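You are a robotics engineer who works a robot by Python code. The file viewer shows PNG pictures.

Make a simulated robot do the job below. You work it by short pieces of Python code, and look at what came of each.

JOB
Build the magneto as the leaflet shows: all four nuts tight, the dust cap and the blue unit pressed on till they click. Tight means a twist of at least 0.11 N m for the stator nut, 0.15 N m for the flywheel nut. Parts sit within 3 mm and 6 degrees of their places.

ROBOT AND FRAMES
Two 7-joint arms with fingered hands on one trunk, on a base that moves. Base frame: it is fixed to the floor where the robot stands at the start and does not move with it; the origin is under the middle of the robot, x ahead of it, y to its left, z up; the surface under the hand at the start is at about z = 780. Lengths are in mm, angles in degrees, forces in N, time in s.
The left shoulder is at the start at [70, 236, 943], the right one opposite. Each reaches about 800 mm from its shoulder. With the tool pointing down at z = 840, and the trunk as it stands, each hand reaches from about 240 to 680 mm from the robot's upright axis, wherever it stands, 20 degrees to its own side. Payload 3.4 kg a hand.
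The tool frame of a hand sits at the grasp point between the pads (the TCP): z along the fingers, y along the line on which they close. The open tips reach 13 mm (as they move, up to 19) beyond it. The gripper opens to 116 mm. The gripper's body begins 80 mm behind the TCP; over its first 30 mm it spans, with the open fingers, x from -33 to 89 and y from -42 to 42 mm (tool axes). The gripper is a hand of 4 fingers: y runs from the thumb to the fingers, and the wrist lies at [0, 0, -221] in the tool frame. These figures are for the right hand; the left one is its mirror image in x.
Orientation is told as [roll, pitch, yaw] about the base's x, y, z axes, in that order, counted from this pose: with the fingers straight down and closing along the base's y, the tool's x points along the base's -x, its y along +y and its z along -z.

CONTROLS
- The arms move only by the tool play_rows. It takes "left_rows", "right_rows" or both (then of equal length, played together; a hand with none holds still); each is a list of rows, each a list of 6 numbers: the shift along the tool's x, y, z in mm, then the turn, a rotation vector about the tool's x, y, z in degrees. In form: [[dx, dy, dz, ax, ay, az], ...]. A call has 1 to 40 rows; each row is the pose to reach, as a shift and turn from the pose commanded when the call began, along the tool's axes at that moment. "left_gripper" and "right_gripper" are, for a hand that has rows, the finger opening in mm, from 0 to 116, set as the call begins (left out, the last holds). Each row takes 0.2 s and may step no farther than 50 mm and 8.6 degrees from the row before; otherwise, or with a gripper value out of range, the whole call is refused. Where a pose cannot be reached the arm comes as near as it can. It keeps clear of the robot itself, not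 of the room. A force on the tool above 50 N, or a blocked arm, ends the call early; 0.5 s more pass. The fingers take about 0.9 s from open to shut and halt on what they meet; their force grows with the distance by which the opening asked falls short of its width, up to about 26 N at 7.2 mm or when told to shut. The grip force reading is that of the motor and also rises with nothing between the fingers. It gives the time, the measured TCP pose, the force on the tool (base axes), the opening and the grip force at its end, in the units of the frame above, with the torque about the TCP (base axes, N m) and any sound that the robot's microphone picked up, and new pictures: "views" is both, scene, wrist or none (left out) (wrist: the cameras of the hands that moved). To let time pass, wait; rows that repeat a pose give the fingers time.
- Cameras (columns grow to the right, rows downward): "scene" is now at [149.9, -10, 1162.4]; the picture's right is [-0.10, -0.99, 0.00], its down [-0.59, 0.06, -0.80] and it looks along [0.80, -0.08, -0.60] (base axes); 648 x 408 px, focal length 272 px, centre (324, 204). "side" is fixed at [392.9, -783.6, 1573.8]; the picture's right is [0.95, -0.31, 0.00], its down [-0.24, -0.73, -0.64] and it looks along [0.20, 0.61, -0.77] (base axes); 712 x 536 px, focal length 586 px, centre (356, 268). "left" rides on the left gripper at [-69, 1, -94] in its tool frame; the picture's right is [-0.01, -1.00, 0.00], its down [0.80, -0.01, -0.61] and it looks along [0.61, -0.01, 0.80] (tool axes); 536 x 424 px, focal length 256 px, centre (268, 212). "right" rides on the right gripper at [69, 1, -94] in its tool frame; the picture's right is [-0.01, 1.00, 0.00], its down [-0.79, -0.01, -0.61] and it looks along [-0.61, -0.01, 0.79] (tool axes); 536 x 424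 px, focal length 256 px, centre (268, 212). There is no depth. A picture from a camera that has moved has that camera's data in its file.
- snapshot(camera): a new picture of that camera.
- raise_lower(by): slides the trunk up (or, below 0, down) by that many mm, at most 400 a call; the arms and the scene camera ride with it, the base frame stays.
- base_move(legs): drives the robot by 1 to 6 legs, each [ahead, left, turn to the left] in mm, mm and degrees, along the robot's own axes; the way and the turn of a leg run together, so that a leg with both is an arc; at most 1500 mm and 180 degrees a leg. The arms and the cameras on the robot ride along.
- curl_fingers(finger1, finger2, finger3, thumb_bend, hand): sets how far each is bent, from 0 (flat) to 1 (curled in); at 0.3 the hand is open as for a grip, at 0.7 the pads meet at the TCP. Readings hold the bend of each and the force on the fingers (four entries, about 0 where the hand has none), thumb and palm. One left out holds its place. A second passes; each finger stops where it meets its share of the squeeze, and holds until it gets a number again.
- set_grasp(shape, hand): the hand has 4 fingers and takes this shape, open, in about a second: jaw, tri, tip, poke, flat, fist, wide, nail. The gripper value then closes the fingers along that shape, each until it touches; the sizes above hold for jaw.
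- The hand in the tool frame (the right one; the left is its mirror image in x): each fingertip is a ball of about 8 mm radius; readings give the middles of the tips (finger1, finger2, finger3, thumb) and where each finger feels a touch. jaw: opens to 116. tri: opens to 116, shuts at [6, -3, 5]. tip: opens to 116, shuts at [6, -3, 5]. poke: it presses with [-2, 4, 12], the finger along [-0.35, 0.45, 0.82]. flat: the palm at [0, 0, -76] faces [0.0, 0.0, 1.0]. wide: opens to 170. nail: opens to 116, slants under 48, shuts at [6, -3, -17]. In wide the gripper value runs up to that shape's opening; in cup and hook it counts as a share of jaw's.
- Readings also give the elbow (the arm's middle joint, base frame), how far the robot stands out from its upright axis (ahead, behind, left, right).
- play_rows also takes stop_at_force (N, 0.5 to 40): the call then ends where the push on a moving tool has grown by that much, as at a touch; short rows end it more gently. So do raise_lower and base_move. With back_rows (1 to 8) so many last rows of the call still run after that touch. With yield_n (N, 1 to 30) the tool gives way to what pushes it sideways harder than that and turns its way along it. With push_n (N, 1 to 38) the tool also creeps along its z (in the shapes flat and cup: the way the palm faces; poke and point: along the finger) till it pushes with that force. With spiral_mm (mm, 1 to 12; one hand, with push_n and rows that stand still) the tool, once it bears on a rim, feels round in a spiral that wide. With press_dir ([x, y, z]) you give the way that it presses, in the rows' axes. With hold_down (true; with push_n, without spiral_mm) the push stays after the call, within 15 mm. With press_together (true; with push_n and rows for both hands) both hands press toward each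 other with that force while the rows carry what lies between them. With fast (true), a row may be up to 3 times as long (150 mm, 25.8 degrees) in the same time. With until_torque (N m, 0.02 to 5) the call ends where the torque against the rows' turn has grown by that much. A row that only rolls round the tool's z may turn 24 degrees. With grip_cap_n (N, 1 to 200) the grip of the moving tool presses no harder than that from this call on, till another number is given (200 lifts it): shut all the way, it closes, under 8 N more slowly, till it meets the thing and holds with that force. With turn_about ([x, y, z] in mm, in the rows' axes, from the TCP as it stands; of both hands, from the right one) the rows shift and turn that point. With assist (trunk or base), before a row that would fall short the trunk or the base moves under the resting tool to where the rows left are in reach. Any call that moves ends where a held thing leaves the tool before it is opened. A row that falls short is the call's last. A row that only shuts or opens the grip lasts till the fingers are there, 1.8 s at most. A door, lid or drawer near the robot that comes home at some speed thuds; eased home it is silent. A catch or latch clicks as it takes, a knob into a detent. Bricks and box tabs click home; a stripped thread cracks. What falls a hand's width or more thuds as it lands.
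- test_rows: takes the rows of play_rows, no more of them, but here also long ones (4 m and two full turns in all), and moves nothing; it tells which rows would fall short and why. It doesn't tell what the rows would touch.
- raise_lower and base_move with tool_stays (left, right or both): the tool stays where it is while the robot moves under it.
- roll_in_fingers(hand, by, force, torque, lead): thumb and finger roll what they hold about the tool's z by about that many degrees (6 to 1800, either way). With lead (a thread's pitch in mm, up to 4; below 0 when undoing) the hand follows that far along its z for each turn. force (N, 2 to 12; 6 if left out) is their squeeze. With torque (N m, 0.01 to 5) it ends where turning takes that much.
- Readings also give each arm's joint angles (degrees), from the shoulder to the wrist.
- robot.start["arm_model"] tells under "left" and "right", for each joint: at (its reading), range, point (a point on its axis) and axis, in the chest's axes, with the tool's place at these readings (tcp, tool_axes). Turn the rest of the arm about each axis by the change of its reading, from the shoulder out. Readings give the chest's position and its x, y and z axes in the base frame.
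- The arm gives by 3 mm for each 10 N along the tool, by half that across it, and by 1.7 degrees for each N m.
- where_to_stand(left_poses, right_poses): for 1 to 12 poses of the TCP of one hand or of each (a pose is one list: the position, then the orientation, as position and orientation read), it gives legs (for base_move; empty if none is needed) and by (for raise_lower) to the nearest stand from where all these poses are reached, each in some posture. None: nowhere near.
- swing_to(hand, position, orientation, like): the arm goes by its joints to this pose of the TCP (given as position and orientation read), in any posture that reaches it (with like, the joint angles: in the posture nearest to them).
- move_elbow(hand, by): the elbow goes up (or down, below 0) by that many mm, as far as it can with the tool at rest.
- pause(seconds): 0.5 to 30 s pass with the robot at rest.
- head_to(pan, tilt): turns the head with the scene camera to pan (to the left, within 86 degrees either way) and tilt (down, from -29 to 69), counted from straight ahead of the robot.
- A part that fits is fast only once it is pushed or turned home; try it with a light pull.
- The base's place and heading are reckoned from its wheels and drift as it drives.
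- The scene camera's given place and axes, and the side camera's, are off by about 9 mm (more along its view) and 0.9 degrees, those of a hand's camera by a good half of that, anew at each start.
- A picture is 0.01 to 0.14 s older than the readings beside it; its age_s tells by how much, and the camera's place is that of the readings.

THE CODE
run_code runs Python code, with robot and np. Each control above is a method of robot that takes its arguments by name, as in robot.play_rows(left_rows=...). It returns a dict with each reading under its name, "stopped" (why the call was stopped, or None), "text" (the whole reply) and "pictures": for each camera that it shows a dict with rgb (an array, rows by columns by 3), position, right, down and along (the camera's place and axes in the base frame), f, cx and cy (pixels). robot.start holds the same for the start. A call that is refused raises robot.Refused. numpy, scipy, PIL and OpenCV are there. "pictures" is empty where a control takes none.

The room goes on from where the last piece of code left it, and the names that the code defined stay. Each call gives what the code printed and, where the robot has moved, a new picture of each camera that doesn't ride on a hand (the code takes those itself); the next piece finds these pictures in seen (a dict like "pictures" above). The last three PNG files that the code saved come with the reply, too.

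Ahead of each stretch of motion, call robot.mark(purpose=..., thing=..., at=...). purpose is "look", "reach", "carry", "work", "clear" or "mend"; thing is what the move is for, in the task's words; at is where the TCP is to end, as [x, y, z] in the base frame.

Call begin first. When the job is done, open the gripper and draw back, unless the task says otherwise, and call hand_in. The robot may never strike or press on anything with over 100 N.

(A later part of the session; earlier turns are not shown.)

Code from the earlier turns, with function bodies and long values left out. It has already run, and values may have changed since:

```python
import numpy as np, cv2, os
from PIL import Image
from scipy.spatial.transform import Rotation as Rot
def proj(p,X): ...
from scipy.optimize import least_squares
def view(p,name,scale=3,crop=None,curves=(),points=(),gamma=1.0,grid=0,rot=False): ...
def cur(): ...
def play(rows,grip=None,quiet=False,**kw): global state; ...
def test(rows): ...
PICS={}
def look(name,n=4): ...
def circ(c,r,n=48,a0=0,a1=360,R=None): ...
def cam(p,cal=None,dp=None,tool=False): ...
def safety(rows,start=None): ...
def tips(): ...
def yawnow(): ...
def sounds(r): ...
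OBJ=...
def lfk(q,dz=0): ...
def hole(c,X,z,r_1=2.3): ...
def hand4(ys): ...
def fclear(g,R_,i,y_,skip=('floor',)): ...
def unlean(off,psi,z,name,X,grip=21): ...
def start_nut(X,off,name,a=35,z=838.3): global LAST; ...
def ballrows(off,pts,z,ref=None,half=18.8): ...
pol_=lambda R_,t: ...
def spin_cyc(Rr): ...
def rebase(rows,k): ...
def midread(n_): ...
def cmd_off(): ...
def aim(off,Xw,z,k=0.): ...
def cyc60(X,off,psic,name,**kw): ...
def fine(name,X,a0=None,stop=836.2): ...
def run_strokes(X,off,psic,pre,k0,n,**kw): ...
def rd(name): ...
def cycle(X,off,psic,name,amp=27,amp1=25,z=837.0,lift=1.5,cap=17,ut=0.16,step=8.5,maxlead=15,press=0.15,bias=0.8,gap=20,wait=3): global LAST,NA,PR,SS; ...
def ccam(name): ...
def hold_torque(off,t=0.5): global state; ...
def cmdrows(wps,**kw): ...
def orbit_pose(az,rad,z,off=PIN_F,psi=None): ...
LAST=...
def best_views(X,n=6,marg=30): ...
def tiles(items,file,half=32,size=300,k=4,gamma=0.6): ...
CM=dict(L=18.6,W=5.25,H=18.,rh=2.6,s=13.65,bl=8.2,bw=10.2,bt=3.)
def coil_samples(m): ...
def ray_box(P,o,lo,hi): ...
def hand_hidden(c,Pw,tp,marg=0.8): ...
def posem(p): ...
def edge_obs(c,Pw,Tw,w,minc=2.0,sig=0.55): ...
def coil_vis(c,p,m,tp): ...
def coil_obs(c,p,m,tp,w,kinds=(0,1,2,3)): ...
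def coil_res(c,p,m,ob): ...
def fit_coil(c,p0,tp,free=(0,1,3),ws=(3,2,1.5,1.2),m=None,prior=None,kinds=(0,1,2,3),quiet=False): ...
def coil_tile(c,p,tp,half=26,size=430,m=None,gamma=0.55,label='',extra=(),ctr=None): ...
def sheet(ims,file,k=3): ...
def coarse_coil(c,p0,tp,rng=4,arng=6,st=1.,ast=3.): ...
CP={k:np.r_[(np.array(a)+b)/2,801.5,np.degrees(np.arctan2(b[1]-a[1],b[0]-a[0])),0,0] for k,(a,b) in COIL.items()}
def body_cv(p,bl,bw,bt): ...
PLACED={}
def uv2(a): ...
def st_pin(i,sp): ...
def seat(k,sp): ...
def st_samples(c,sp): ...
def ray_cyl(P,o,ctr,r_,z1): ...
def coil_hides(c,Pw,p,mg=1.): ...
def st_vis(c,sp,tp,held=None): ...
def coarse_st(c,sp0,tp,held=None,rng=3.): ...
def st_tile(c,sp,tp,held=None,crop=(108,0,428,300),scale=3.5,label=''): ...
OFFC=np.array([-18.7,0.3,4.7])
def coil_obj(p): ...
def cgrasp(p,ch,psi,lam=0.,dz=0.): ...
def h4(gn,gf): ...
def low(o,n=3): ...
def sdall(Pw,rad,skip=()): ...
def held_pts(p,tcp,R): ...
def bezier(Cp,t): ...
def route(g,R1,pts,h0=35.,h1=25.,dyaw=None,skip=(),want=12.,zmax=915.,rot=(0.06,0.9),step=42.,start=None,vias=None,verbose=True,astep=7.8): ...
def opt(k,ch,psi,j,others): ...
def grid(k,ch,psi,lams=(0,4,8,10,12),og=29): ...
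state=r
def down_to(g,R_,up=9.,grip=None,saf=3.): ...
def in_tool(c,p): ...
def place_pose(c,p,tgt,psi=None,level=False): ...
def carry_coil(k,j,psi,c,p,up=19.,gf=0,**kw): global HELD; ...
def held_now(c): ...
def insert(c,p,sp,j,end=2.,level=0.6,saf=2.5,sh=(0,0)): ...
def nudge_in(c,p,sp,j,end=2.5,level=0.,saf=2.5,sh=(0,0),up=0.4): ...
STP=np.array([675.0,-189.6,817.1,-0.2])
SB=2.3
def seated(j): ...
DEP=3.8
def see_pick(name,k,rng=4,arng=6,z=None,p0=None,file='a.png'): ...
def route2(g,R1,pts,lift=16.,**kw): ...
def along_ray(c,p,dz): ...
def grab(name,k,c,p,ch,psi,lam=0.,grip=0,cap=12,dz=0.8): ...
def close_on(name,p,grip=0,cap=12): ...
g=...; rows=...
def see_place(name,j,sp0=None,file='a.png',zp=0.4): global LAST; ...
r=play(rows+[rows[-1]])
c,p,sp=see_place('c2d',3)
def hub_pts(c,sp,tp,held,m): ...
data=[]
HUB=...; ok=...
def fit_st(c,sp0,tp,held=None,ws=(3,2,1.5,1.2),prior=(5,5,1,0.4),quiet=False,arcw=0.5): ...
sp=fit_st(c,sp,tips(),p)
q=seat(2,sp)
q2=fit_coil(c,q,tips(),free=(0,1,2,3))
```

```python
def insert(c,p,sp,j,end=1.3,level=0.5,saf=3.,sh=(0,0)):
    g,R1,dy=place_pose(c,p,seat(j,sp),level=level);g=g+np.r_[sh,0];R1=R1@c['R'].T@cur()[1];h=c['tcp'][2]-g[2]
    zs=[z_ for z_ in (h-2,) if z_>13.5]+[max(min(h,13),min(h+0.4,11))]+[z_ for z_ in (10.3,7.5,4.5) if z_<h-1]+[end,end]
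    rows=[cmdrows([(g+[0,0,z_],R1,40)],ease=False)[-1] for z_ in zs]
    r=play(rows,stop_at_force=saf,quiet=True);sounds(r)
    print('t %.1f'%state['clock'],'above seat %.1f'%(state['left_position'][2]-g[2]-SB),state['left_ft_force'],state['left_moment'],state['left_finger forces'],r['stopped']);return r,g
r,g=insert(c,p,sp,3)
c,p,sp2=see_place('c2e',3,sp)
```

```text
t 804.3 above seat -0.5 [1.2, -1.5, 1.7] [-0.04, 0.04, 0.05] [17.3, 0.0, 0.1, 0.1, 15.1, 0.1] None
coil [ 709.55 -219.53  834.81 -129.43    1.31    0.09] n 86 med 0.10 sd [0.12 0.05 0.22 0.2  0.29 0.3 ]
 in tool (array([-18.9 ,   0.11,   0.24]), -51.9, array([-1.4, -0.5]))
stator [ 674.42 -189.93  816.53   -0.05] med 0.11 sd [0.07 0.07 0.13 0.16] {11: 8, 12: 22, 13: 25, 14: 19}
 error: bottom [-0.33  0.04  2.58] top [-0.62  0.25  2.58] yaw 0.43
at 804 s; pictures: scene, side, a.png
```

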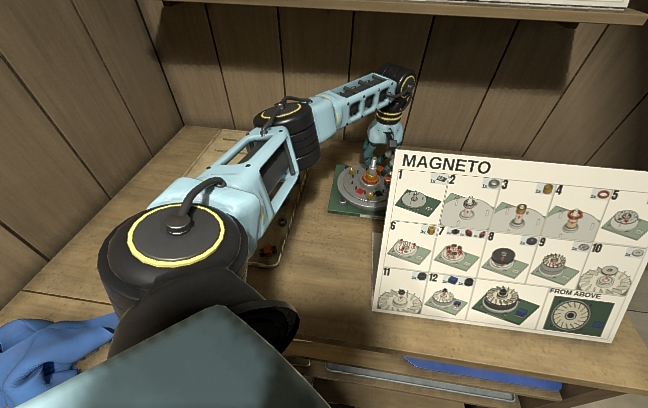

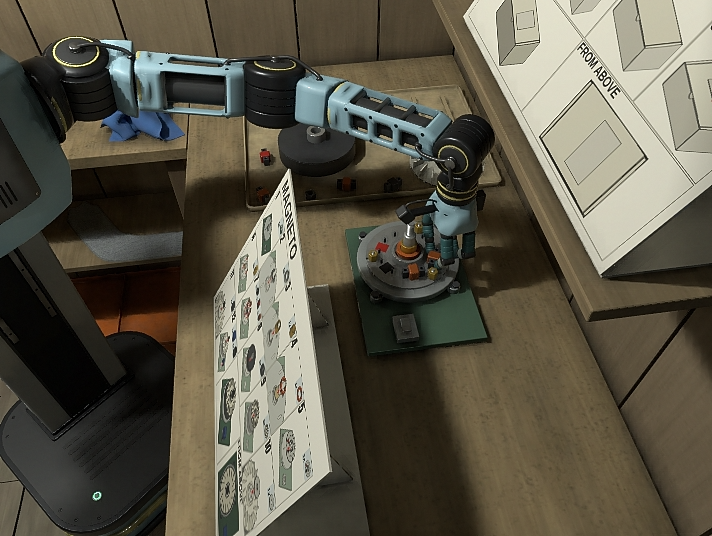

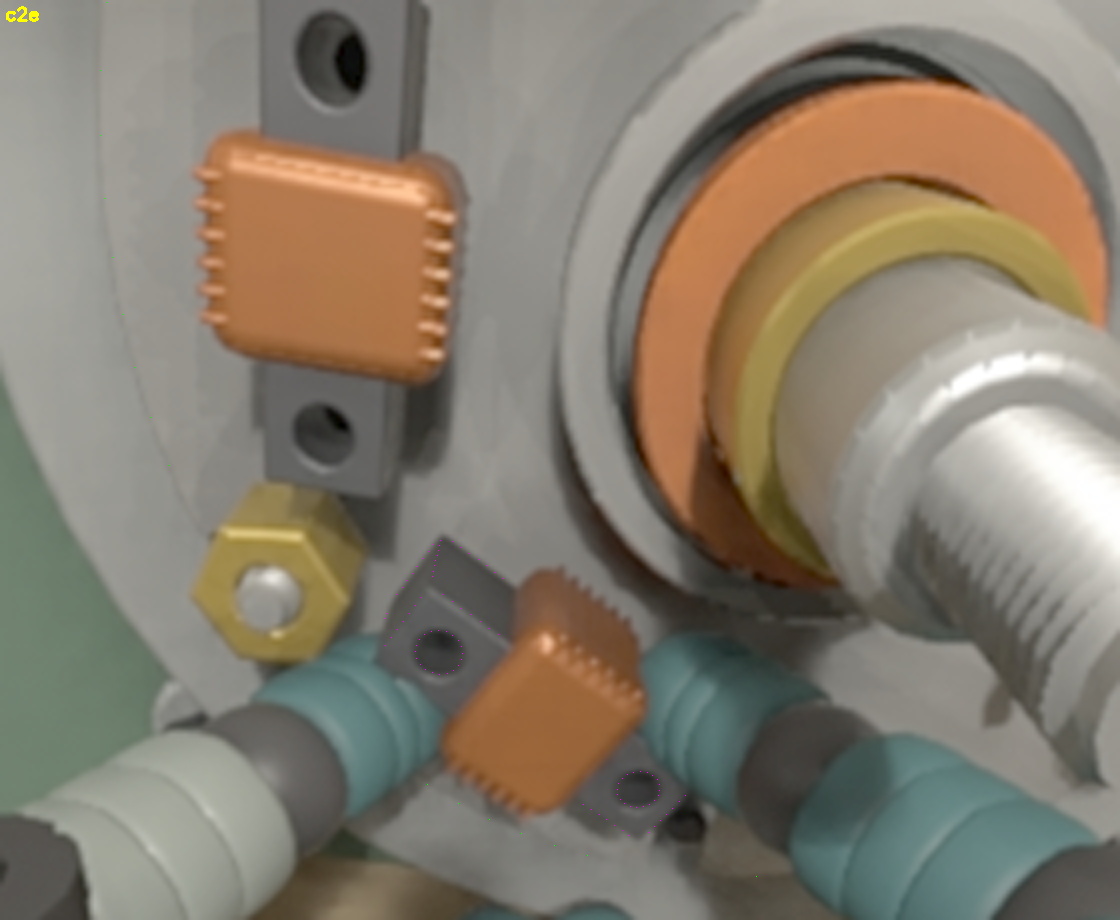

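```python
def release(j,name,what,sp,gap=26):
    robot.mark(purpose="clear",thing=what,at=(cur()[0]+[0,0,30]).round().tolist())
    r=play([[0.]*6]*2,grip=gap,quiet=True);sounds(r);print(state['left_finger forces'],state['left_ft_force'],tips()[:,1])
    c,p,s_=see_place(name,j,sp,file='b.png');seated(j);return max(state['left_finger forces'])<2.5 and p[2]-seat(j,s_)[2]<SB+1.5
ok=release(3,'c2f',"orange coil (second)",sp2)
c_=ccam('c2a');q=fit_coil(c_,coarse_coil(c_,CP['o3'],None),None,free=(0,1,2,3),prior=(9,9,0.6,9,1,1));CP['o3']=along_ray(c_,q,800.5-q[2]);OBJ['o3']=coil_obj(CP['o3'])
grid('black',1,64,lams=(0,4,8,10))
```

```text
[3.2, 0.1, 0.0, 0.0, 0.3, 0.0] [2.1, 2.3, 0.2] [ 19.3  10.2 -11.2 -21.1]
coil [ 708.65 -219.83  836.1  -129.3     1.16    0.24] n 99 med 0.11 sd [0.09 0.04 0.19 0.17 0.28 0.25]
 in tool (array([-19.65,   0.58,  -0.96]), -52.0, array([-1.5, -0.3]))
stator [ 674.84 -189.75  816.23   -0.85] med 0.14 sd [0.09 0.08 0.19 0.15] {0: 1, 11: 8, 12: 13, 13: 16, 14: 22}
 error: bottom [-1.23  0.12  4.17] top [-1.52  0.27  4.17] yaw 1.37
coil [637.19  37.38 799.38 159.7    0.     0.  ] n 115 med 0.20 sd [0.13 0.21 0.26 0.2 ]
black 1 64 lam 0 open [(1.3, 'rim', 1), (24.9, 'fan', 3)] idle [(22, 2.4, 'rim'), (18, 2.9, 'rim'), (13, 3.6, 'rim'), (6, 4.6, 'rim'), (0, 4.8, 'rim')]
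black 1 64 lam 4 open [(2.4, 'rim', 1), (23.8, 'fan', 3)] idle [(22, 3.4, 'rim'), (18, 4.0, 'rim'), (13, 4.6, 'rim'), (6, 4.8, 'rim'), (0, 4.8, 'rim')]
black 1 64 lam 8 open [(3.7, 'rim', 3), (22.6, 'fan', 3)] idle [(22, 4.8, 'rim'), (18, 4.8, 'rim'), (13, 4.8, 'rim'), (6, 4.8, 'rim'), (0, 4.8, 'rim')]
black 1 64 lam 10 open [(3.6, 'rim', 3), (21.9, 'fan', 3)] idle [(22, 4.8, 'rim'), (18, 4.8, 'rim'), (13, 4.8, 'rim'), (6, 4.8, 'rim'), (0, 4.8, 'rim')]
at 806 s; pictures: scene, side, b.png
```

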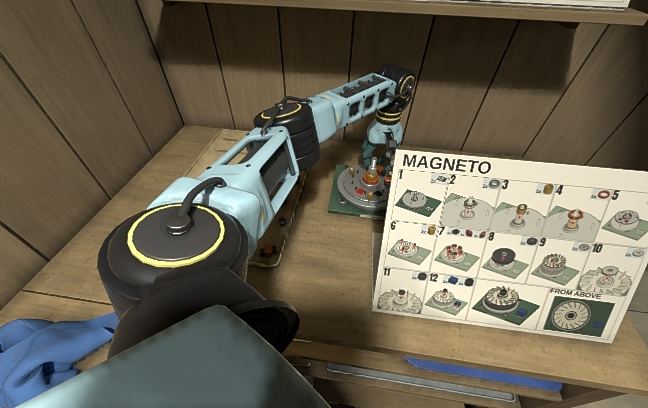

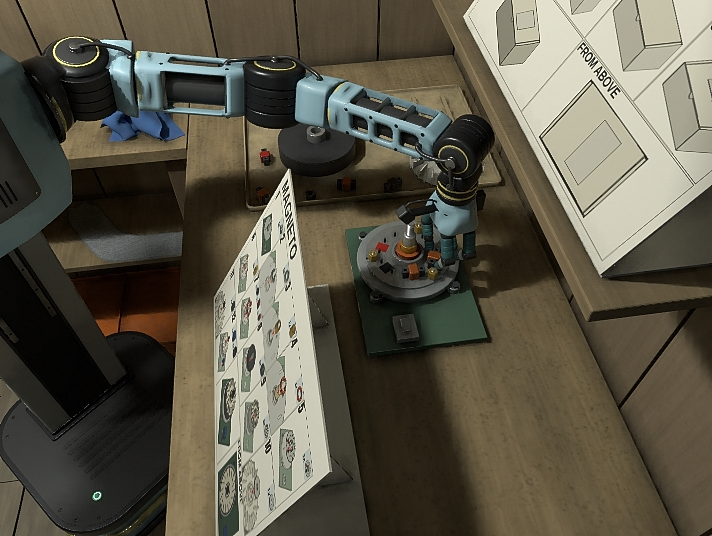

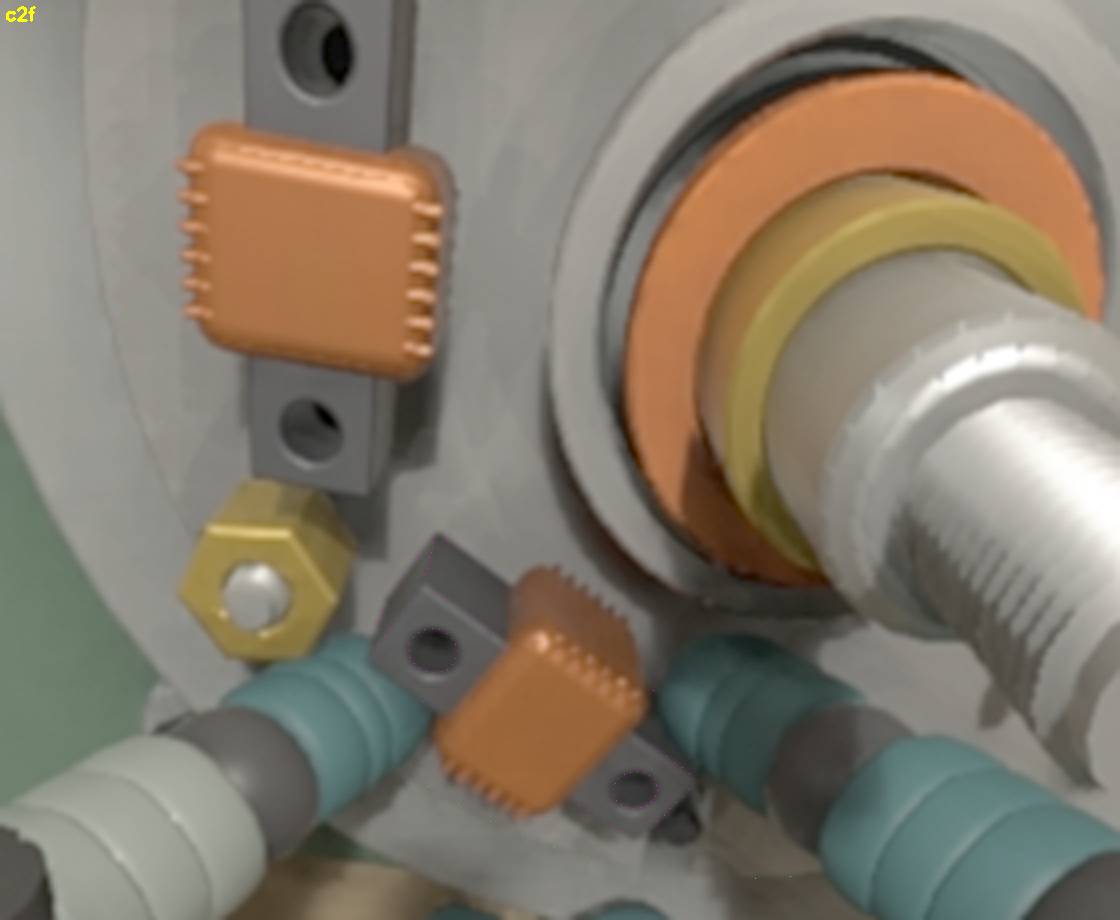

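```python
g,R_,ps=cgrasp(CP['black'],1,64,8)
rows=route2(g+[0,0,26],R_,h4(30,30)[0],lift=18,h0=35,dyaw=ps-yawnow())
robot.mark(purpose="reach",thing="black coil",at=g.round().tolist())
r=play(rows+[rows[-1]]);sounds(r);print(tips()[:,1])
c,p=see_pick('c3a','black')
```

```text
route rows 17 slack -0.6 mid-clear 11.4 len 234 zmax 868 ends 5.3 13.9 safety (55, 127)  mid [[750.0, -162.0, 866.0], [750.0, -110.0, 856.0], [732.0, -61.0, 846.0]]
every row is in reach [-0.1 -0.9 -0.2]
stopped: None | clock 809.8 | position [715.3, -10.7, 829.0] | orientation [-0.1, 8.2, 64.0] | ft_force [0.0, 0.1, -0.6] | moment [0.04, 0.0, -0.01] | finger_gap 25.9 | grasp_force 0.1 | joint angles [57.3, 95.1, -67.9, 78.2, -77.1, 77.9, 14.3] | elbow [484.8, 198.2, 1100.0]
    left joints allow a turn about the tool's z of : [180.0, -150.0]
[ 22.1  20.6 -20.2 -21.1]
coil [722.74   7.94 801.23  14.98   0.     0.  ] n 122 med 0.24 sd [0.08 0.15 0.29 0.18]
 in tool (array([-22.84,   1.84,  25.94]), 49.3, array([ 8.2, -0.1]))
at 810 s; pictures: scene, side, a.png
```

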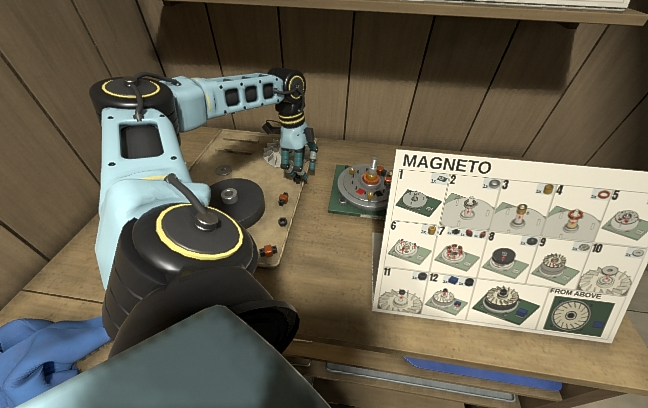

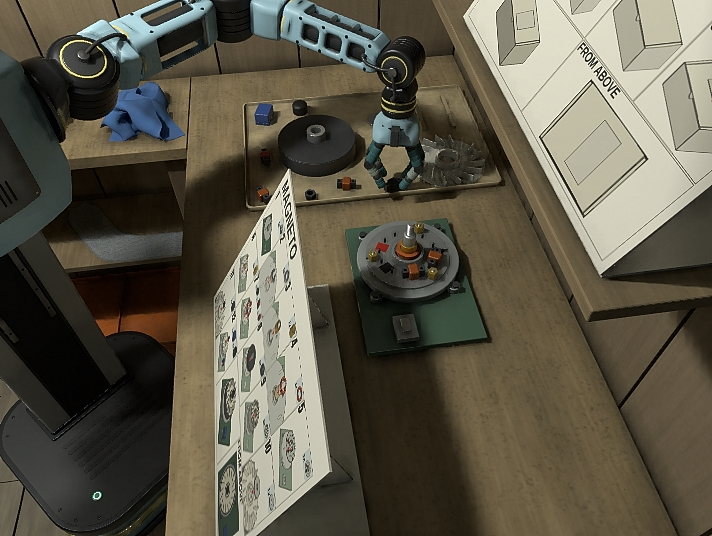

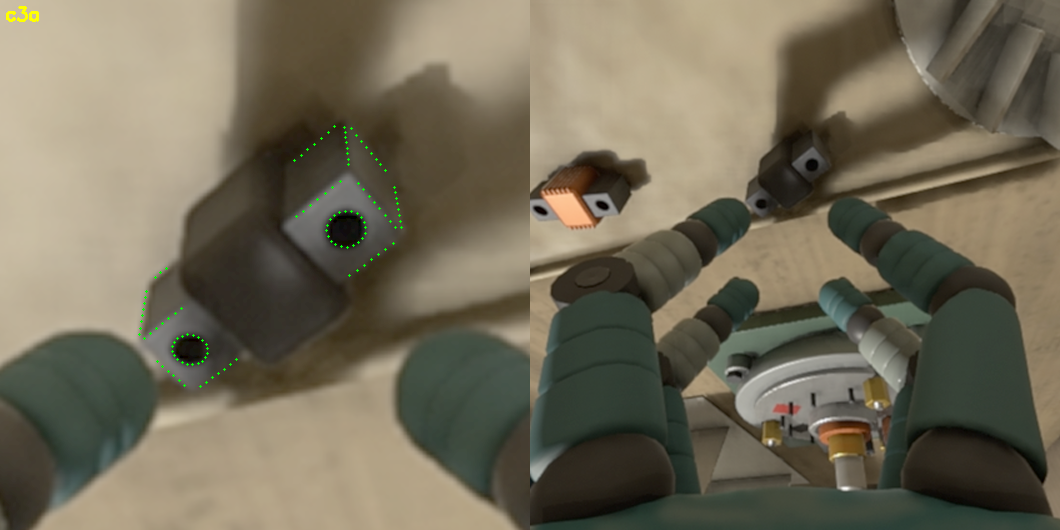

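```python
def grab(name,k,c,p,ch,psi,lam=0.,grip=0,cap=12,dz=0.5,og=None):
    p=along_ray(c,p,dz);g,R_,ps=cgrasp(p,ch,psi,lam);R_=R_@c['R'].T@cur()[1]
    r=down_to(g,R_,grip=og)
    look(name+'b',4);c=ccam(name+'b');tp=tips();p=fit_coil(c,coarse_coil(c,p,tp,rng=2,arng=2,st=.5,ast=2),tp,free=(0,1,2,3));it=in_tool(c,p);print(' in tool',it)
    e=c['R'].T@(np.array(p[:3])-[0,0,DEP]-c['tcp'])-OFFC;print(' pinch error',e.round(1))
    if r['stopped'] or abs(e[0])>1.6 or abs(e[1])>2.5 or abs(e[2])>2.5:
        sheet([coil_tile(c,p,tp,size=640,half=34)],'a.png');return c,p,False
    return close_on(name,p,grip,cap)
c,p,ok=grab('c3','black',c,p,1,64,lam=8,grip=0,og=29)
if ok:
    rows,g=carry_coil('black',1,-21,c,p,up=17,gf=0,h0=55,h1=45,want=14)
```

```text
t 811.4 [715.8, -8.5, 803.4] [-0.3, 0.4, 0.3] [0.0, 0.0, 0.0, 0.0, 0.0, 0.1] None
coil [722.79   7.38 800.97  14.57   0.     0.  ] n 107 med 0.30 sd [0.08 0.17 0.23 0.18]
 in tool (array([-17.74,  -0.09,   1.66]), 49.3, array([8.3, 0.1]))
 pinch error [ 0.4 -0.4  0.7]
[2.7, 0.0, 0.0, 0.0, 2.7, 0.0] [[-19.4, 11.8, 3.6], None, None, [-18.0, -13.9, 3.6]] [-0.2, -0.5, -0.5]
coil [723.58   7.94 801.94  15.76  -1.     0.25] n 98 med 0.26 sd [0.08 0.25 0.36 0.31 0.57 0.34]
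 in tool (array([-17.98,  -0.63,   0.67]), 48.1, array([7.3, 0.5]))
at 813 s; pictures: scene, side, a.png
```

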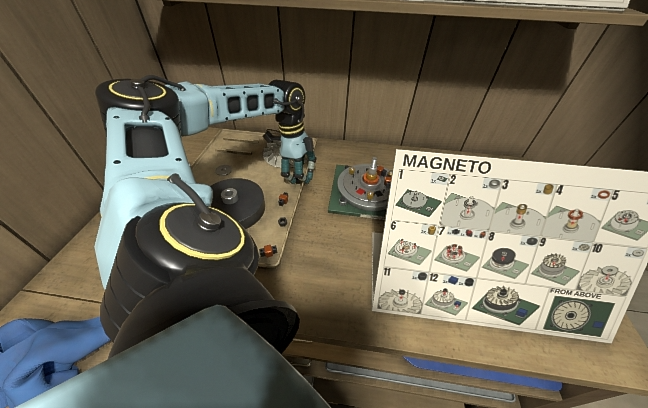

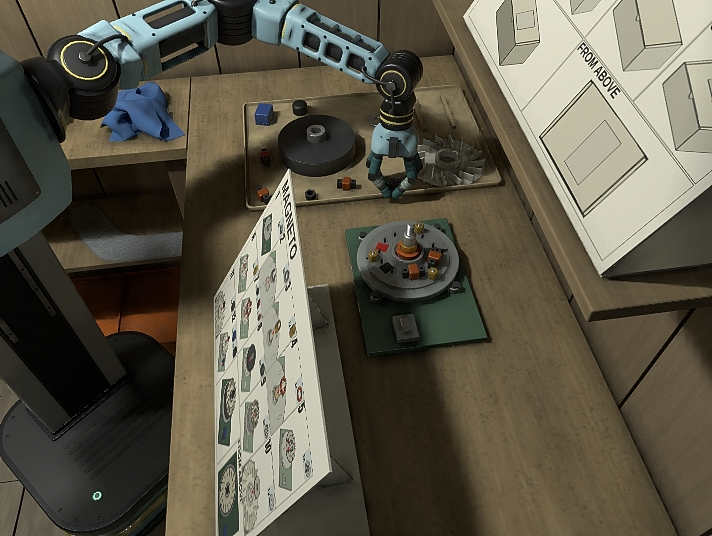

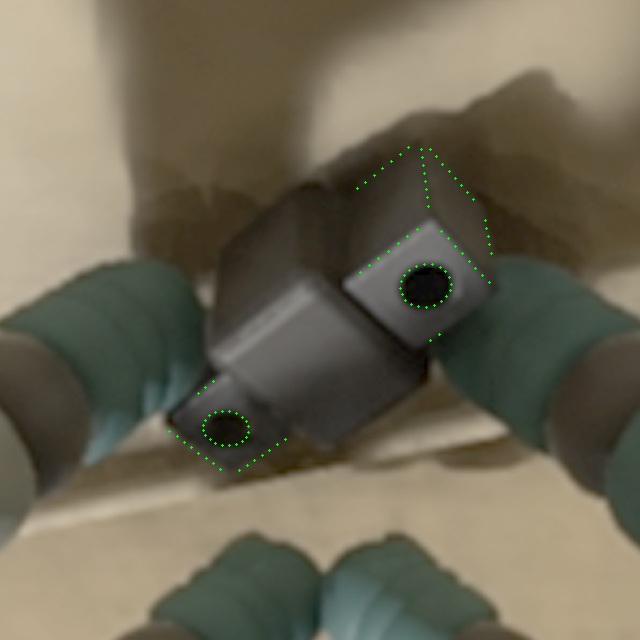

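```python
r=robot.pause(seconds=0.5);state=r;print(state['left_finger forces'],state.get('left_touch'),state['left_grasp_force'],tips());print(r['text'][:600])
```

```text
[10.3, 0.0, 0.0, 0.1, 10.3, 0.1] [[-19.7, 11.8, 3.5], None, None, [-18.0, -14.4, 4.0]] 11.8 [[-18.6  17.2   4.2]
 [ 18.5   4.2   3.3]
 [ 18.6  -6.7   2.9]
 [-18.4 -18.    3.3]]
clock: 813.3
left_position: [715.7, -8.6, 803.2]
left_orientation: [0.1, 8.3, 63.5]
left_ft_force: [-0.7, -0.3, -0.6]
left_mean force: [-0.38, -0.02, 0.02]
left_moment: [0.0, 0.01, 0.01]
left_finger_gap: 17.3
left_grasp_force: 11.8
left_shape: tip
left_bend: [0.64, 0.72, 0.71, 0.61]
left_finger forces: [10.3, 0.0, 0.0, 0.1, 10.3, 0.1]
left_fingertips: [[-18.6, 17.2, 4.2], [18.5, 4.2, 3.3], [18.6, -6.7, 2.9], [-18.4, -18.0, 3.3]]
left_touch: [[-19.7, 11.8, 3.5], -, -, [-18.0, -14.4, 4.0]]
left_joint angles: [55.1, 94.4, -70.1, 77.6, -76.0, 73.8, 12.9]
left_elbow: [486.5, 193.8, 1097.5]
right_po
at 813 s; pictures: scene, side
```

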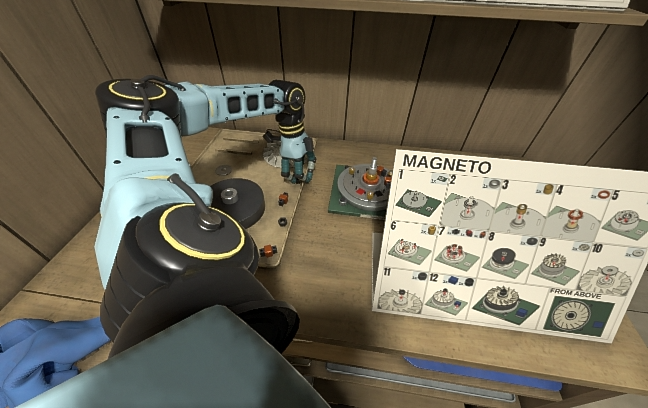

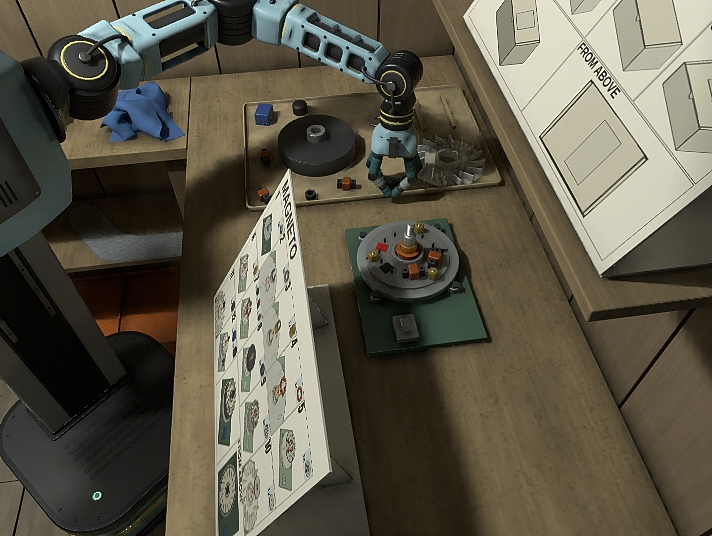

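```python
def see_held(name,p):
    look(name,5);c=ccam(name);tp=tips();p=fit_coil(c,coarse_coil(c,p,tp,rng=2,arng=6,st=.5,ast=2),tp,free=(0,1,2,3,4,5),prior=(5,5,0.6,5,1,1));print(' in tool',in_tool(c,p));return c,p
def close_on(name,p,grip=0,cap=12):
    r=play([[0.]*6]*4,grip=grip,grip_cap_n=cap,quiet=True)
    if min(state['left_finger forces'][0],state['left_finger forces'][4])<7: play([[0.]*6]*2,quiet=True)
    print(state['left_finger forces'],state.get('left_touch'),state['left_ft_force'])
    c,p=see_held(name+'c',p);sheet([coil_tile(c,p,tips(),size=640,half=34)],'a.png');return c,p,min(state['left_finger forces'][0],state['left_finger forces'][4])>6
c,p=see_held('c3c',p)
rows,g=carry_coil('black',1,-21,c,p,up=17,gf=0,h0=55,h1=45,want=14)
assert min(safety(rows))>8 and 'every row' in test(rows)
robot.mark(purpose="carry",thing="black coil to the pins at the black mark",at=g.round().tolist())
r=play(rows+[rows[-1]]);sounds(r);print(state['left_finger forces'])
c,p,sp=see_place('c3d',1)
```

```text
coil [723.92   7.09 801.7   14.77  -2.19  -0.14] n 93 med 0.19 sd [0.06 0.16 0.23 0.25 0.65 0.27]
 in tool (array([-17.58,  -0.52,   0.66]), 49.1, array([6.7, 1.6]))
route rows 14 slack -0.5 mid-clear 13.5 len 250 zmax 867 ends 1.5 4.2 safety (71, 67) every row is in reach mid [[683.0, -53.0, 834.0], [634.0, -103.0, 849.0], [618.0, -153.0, 865.0]]
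stopped: None | clock 816.7 | position [616.5, -198.4, 852.2] | orientation [0.4, 8.5, -20.9] | ft_force [0.9, -0.4, -0.4] | moment [0.0, -0.02, 0.02] | finger_gap 17.2 | grasp_force 12.0 | joint angles [71.2, 65.0, -67.2, 79.5, -92.4, 99.6, -39.1] | elbow [517.0, 65.2, 1054.9]
    left_touch : [[-18.8, 12.6, 3.8], None, None, [-17.9, -14.2, 3.6]]
    left joints allow a turn about the tool's z of : [130.0, -210.0]
[10.9, 0.0, 0.0, 0.0, 10.6, 0.1]
coil [ 631.7  -205.96  849.04  -70.69    0.81    0.46] n 95 med 0.15 sd [0.12 0.05 0.17 0.21 0.47 0.22]
 in tool (array([-17.83,  -0.79,   0.21]), 50.0, array([ 8.8, -0.5]))
stator [ 674.22 -190.49  817.52   -0.17] med 0.13 sd [0.04 0.06 0.1  0.06] {3: 4, 10: 18, 11: 10, 12: 22, 13: 33, 14: 37}
 error: bottom [ 1.42  0.67 15.82] top [ 1.25  0.47 15.82] yaw -0.70
at 817 s; pictures: scene, side, a.png
```

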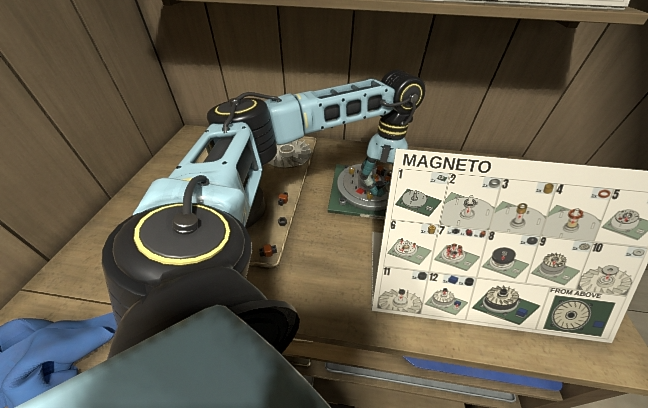

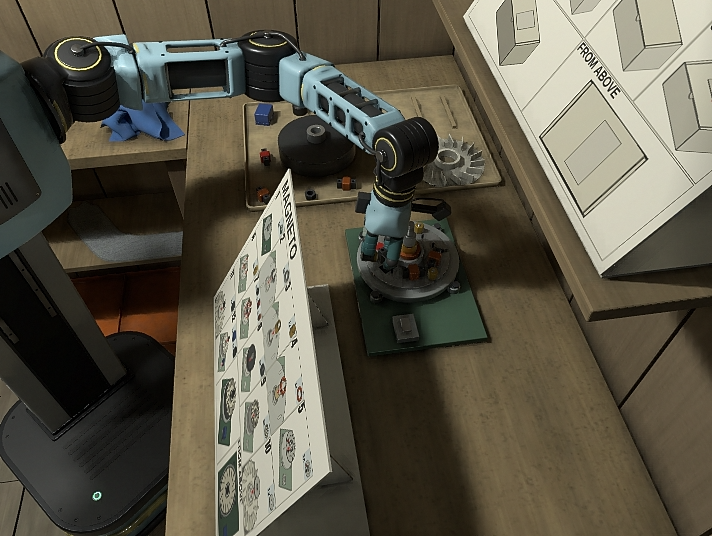

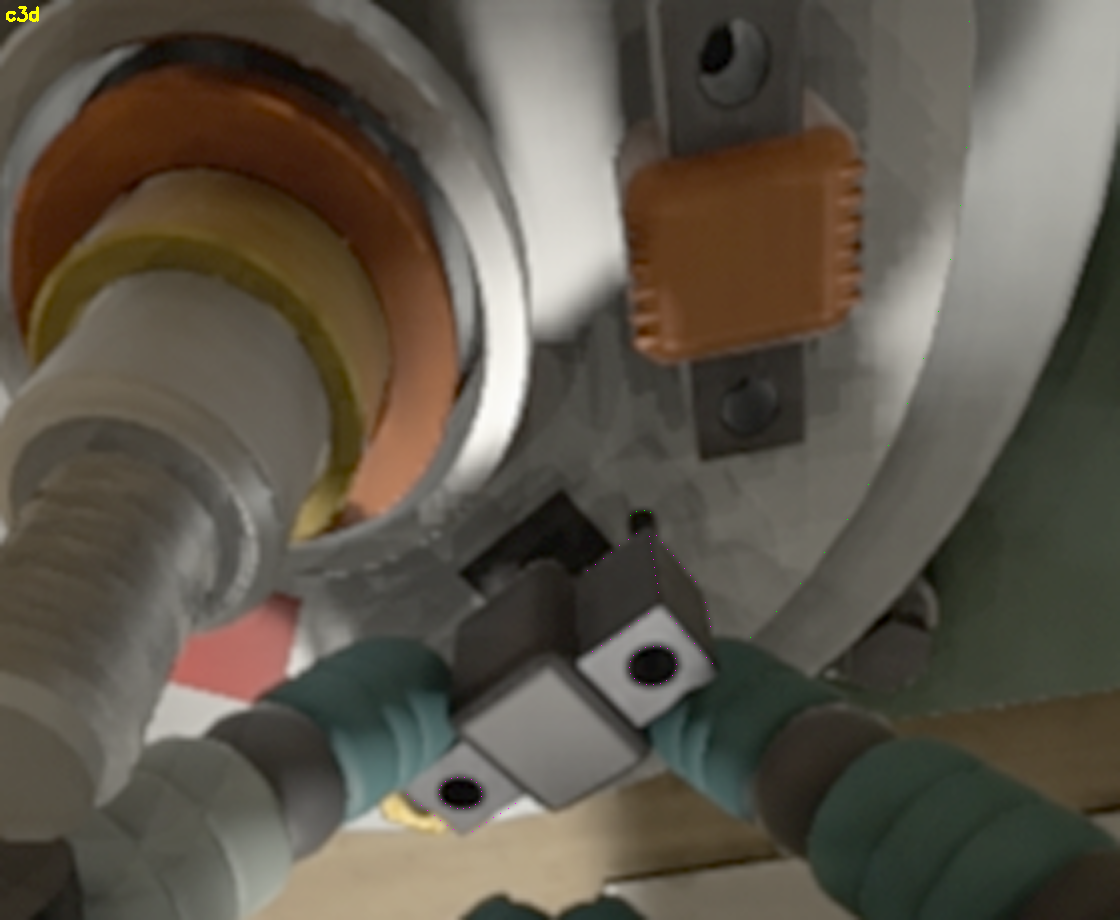

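```python
r,g=insert(c,p,sp,1)
c,p,sp2=see_place('c3e',1,sp)
```

```text
t 818.9 above seat -1.5 [0.3, 1.5, 0.1] [0.04, -0.02, 0.05] [12.2, 0.0, 0.0, 0.0, 10.3, 0.0] stopped in row 7 (left hand): the force on the tool changed by as much as was asked; the commanded pose now lies on the row's line, as far along as the tool got
coil [ 630.68 -206.49  836.19  -69.87    0.21   -0.54] n 95 med 0.19 sd [0.16 0.06 0.23 0.23 0.43 0.28]
 in tool (array([-17.99,  -0.41,  -0.26]), 49.8, array([8.7, 0. ]))
stator [ 674.6  -189.87  817.97   -0.1 ] med 0.12 sd [0.05 0.06 0.08 0.09] {10: 18, 12: 20, 13: 33, 14: 31}
 error: bottom [-0.07 -0.74  2.52] top [-0.17 -0.62  2.51] yaw 0.05
at 819 s; pictures: scene, side, a.png
```

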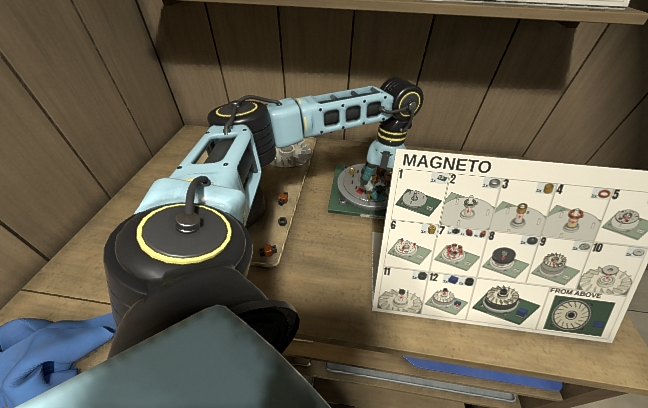

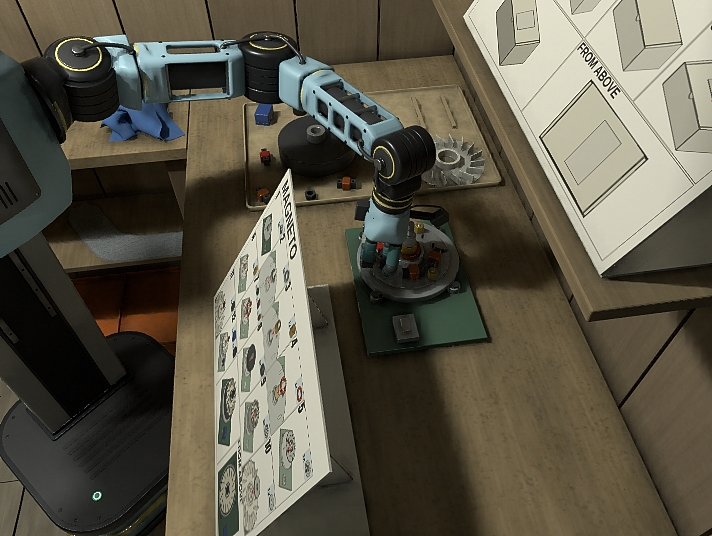

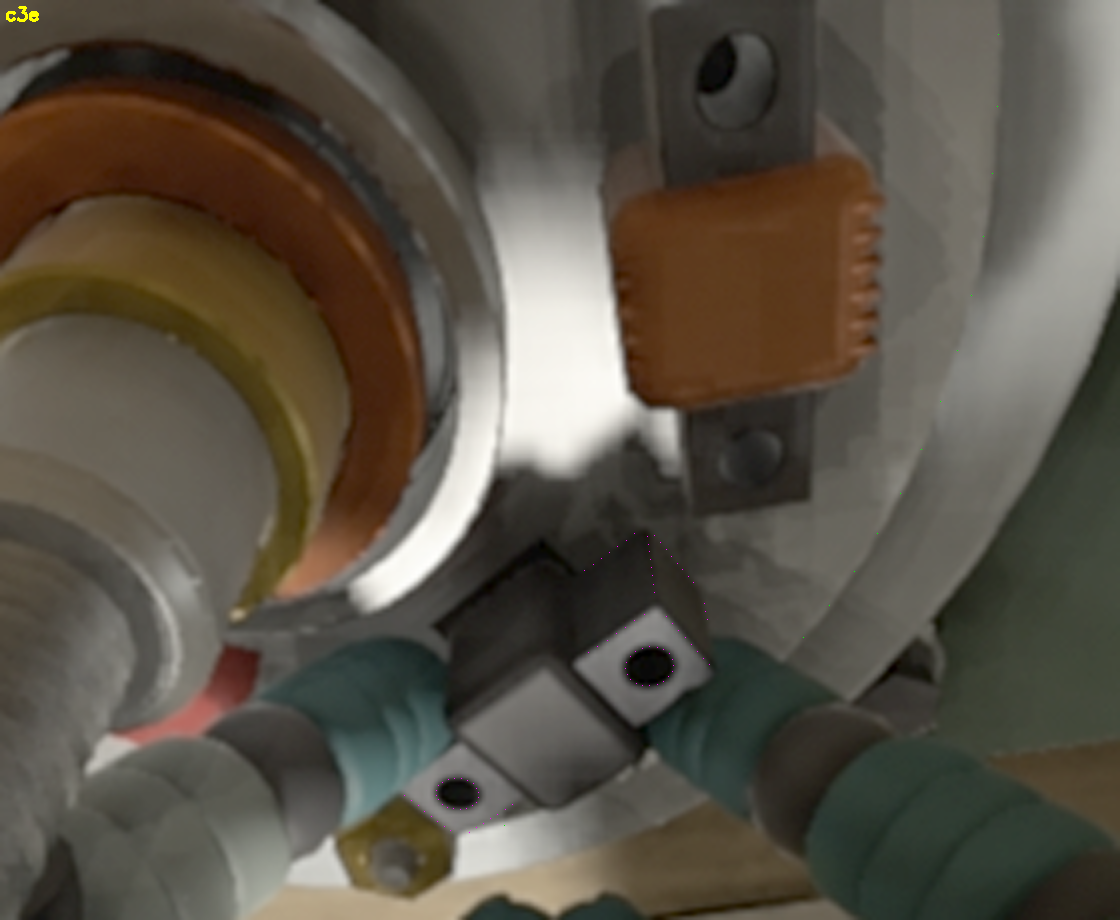

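```python
ok=release(1,'c3f',"black coil",sp2,gap=27);print(ok)
def gcam(nm): return ccam(nm) if 'cmd' in PICS[nm] else cam(PICS[nm])
def circ_pts(x,n=90):
    a=np.arange(n)*360./n;return np.array(x[:3])+x[3]*np.array([uv2(t) for t in a]),np.array([uv2(t+90) for t in a])
def fit_circ_multi(names,x0,ws=(5,3,2,1.5),free=(0,1,2,3),minc=4,mask=None):
    x=np.array(x0,float);free=list(free)
    for w in ws:
        O=[]
        for nm in names:
            c_=gcam(nm);P,Tn=circ_pts(x);v=~hand_hidden(c_,P,PICS[nm].get('tips'),2.)&((P-c_['position'])@c_['along']>20)
            if mask: v&=mask(c_,P)
            E,n,ok,b=edge_obs(c_,P,Tn,w,minc=minc);i=np.where(ok&v)[0];O.append((c_,i,E[i],n[i]))
        def f(y,O=O):
            q=x.copy();q[free]=y;P,_=circ_pts(q);return np.concatenate([((proj(c_,P[i])-E)*n).sum(1) for c_,i,E,n in O])
        so=least_squares(f,x[free],loss='cauchy',f_scale=0.5);x[free]=so.x
    print('circle',x.round(2),[(nm,len(o[1]),round(float(np.median(np.abs(f(so.x,[o])))),2) if len(o[1]) else None) for nm,o in zip(names,O)]);return x
FW=fit_circ_multi(['c2a','c2b','Z0','Z4','O2','Y0','U2','V3','c1a'],[612,161.6,820,79])
sheet([view(gcam(nm),None,scale=0.82,gamma=0.6,curves=[circ(FW[:3],FW[3],100)]) for nm in ['c2a','c2b','Z0','Z4','O2','Y0','U2','V3','B']],'a.png',3)
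```

```text
[0.0, 0.1, 0.1, 0.0, 0.1, 0.0] [-0.3, -0.9, 0.1] [ 21.7  21.1 -19.5 -21.4]
coil [ 631.19 -205.95  836.16  -69.89    0.29   -0.62] n 106 med 0.16 sd [0.2  0.06 0.28 0.26 0.44 0.35]
 in tool (array([-18.17,   0.2 ,  -0.27]), 49.8, array([8.9, 0.1]))
stator [ 675.01 -189.26  817.87   -0.11] med 0.11 sd [0.05 0.06 0.08 0.09] {10: 18, 12: 20, 13: 31, 14: 31}
 error: bottom [ 0.07 -0.84  2.59] top [-0.06 -0.7   2.59] yaw 0.03
True
circle [612.35 161.47 818.98  78.47] [('c2a', 17, 0.33), ('c2b', 5, 0.65), ('Z0', 23, 0.38), ('Z4', 13, 0.42), ('O2', 27, 0.52), ('Y0', 23, 0.19), ('U2', 21, 0.55), ('V3', 18, 0.23), ('c1a', 3, 1.63)]
at 820 s; pictures: scene, side, b.png, a.png
```

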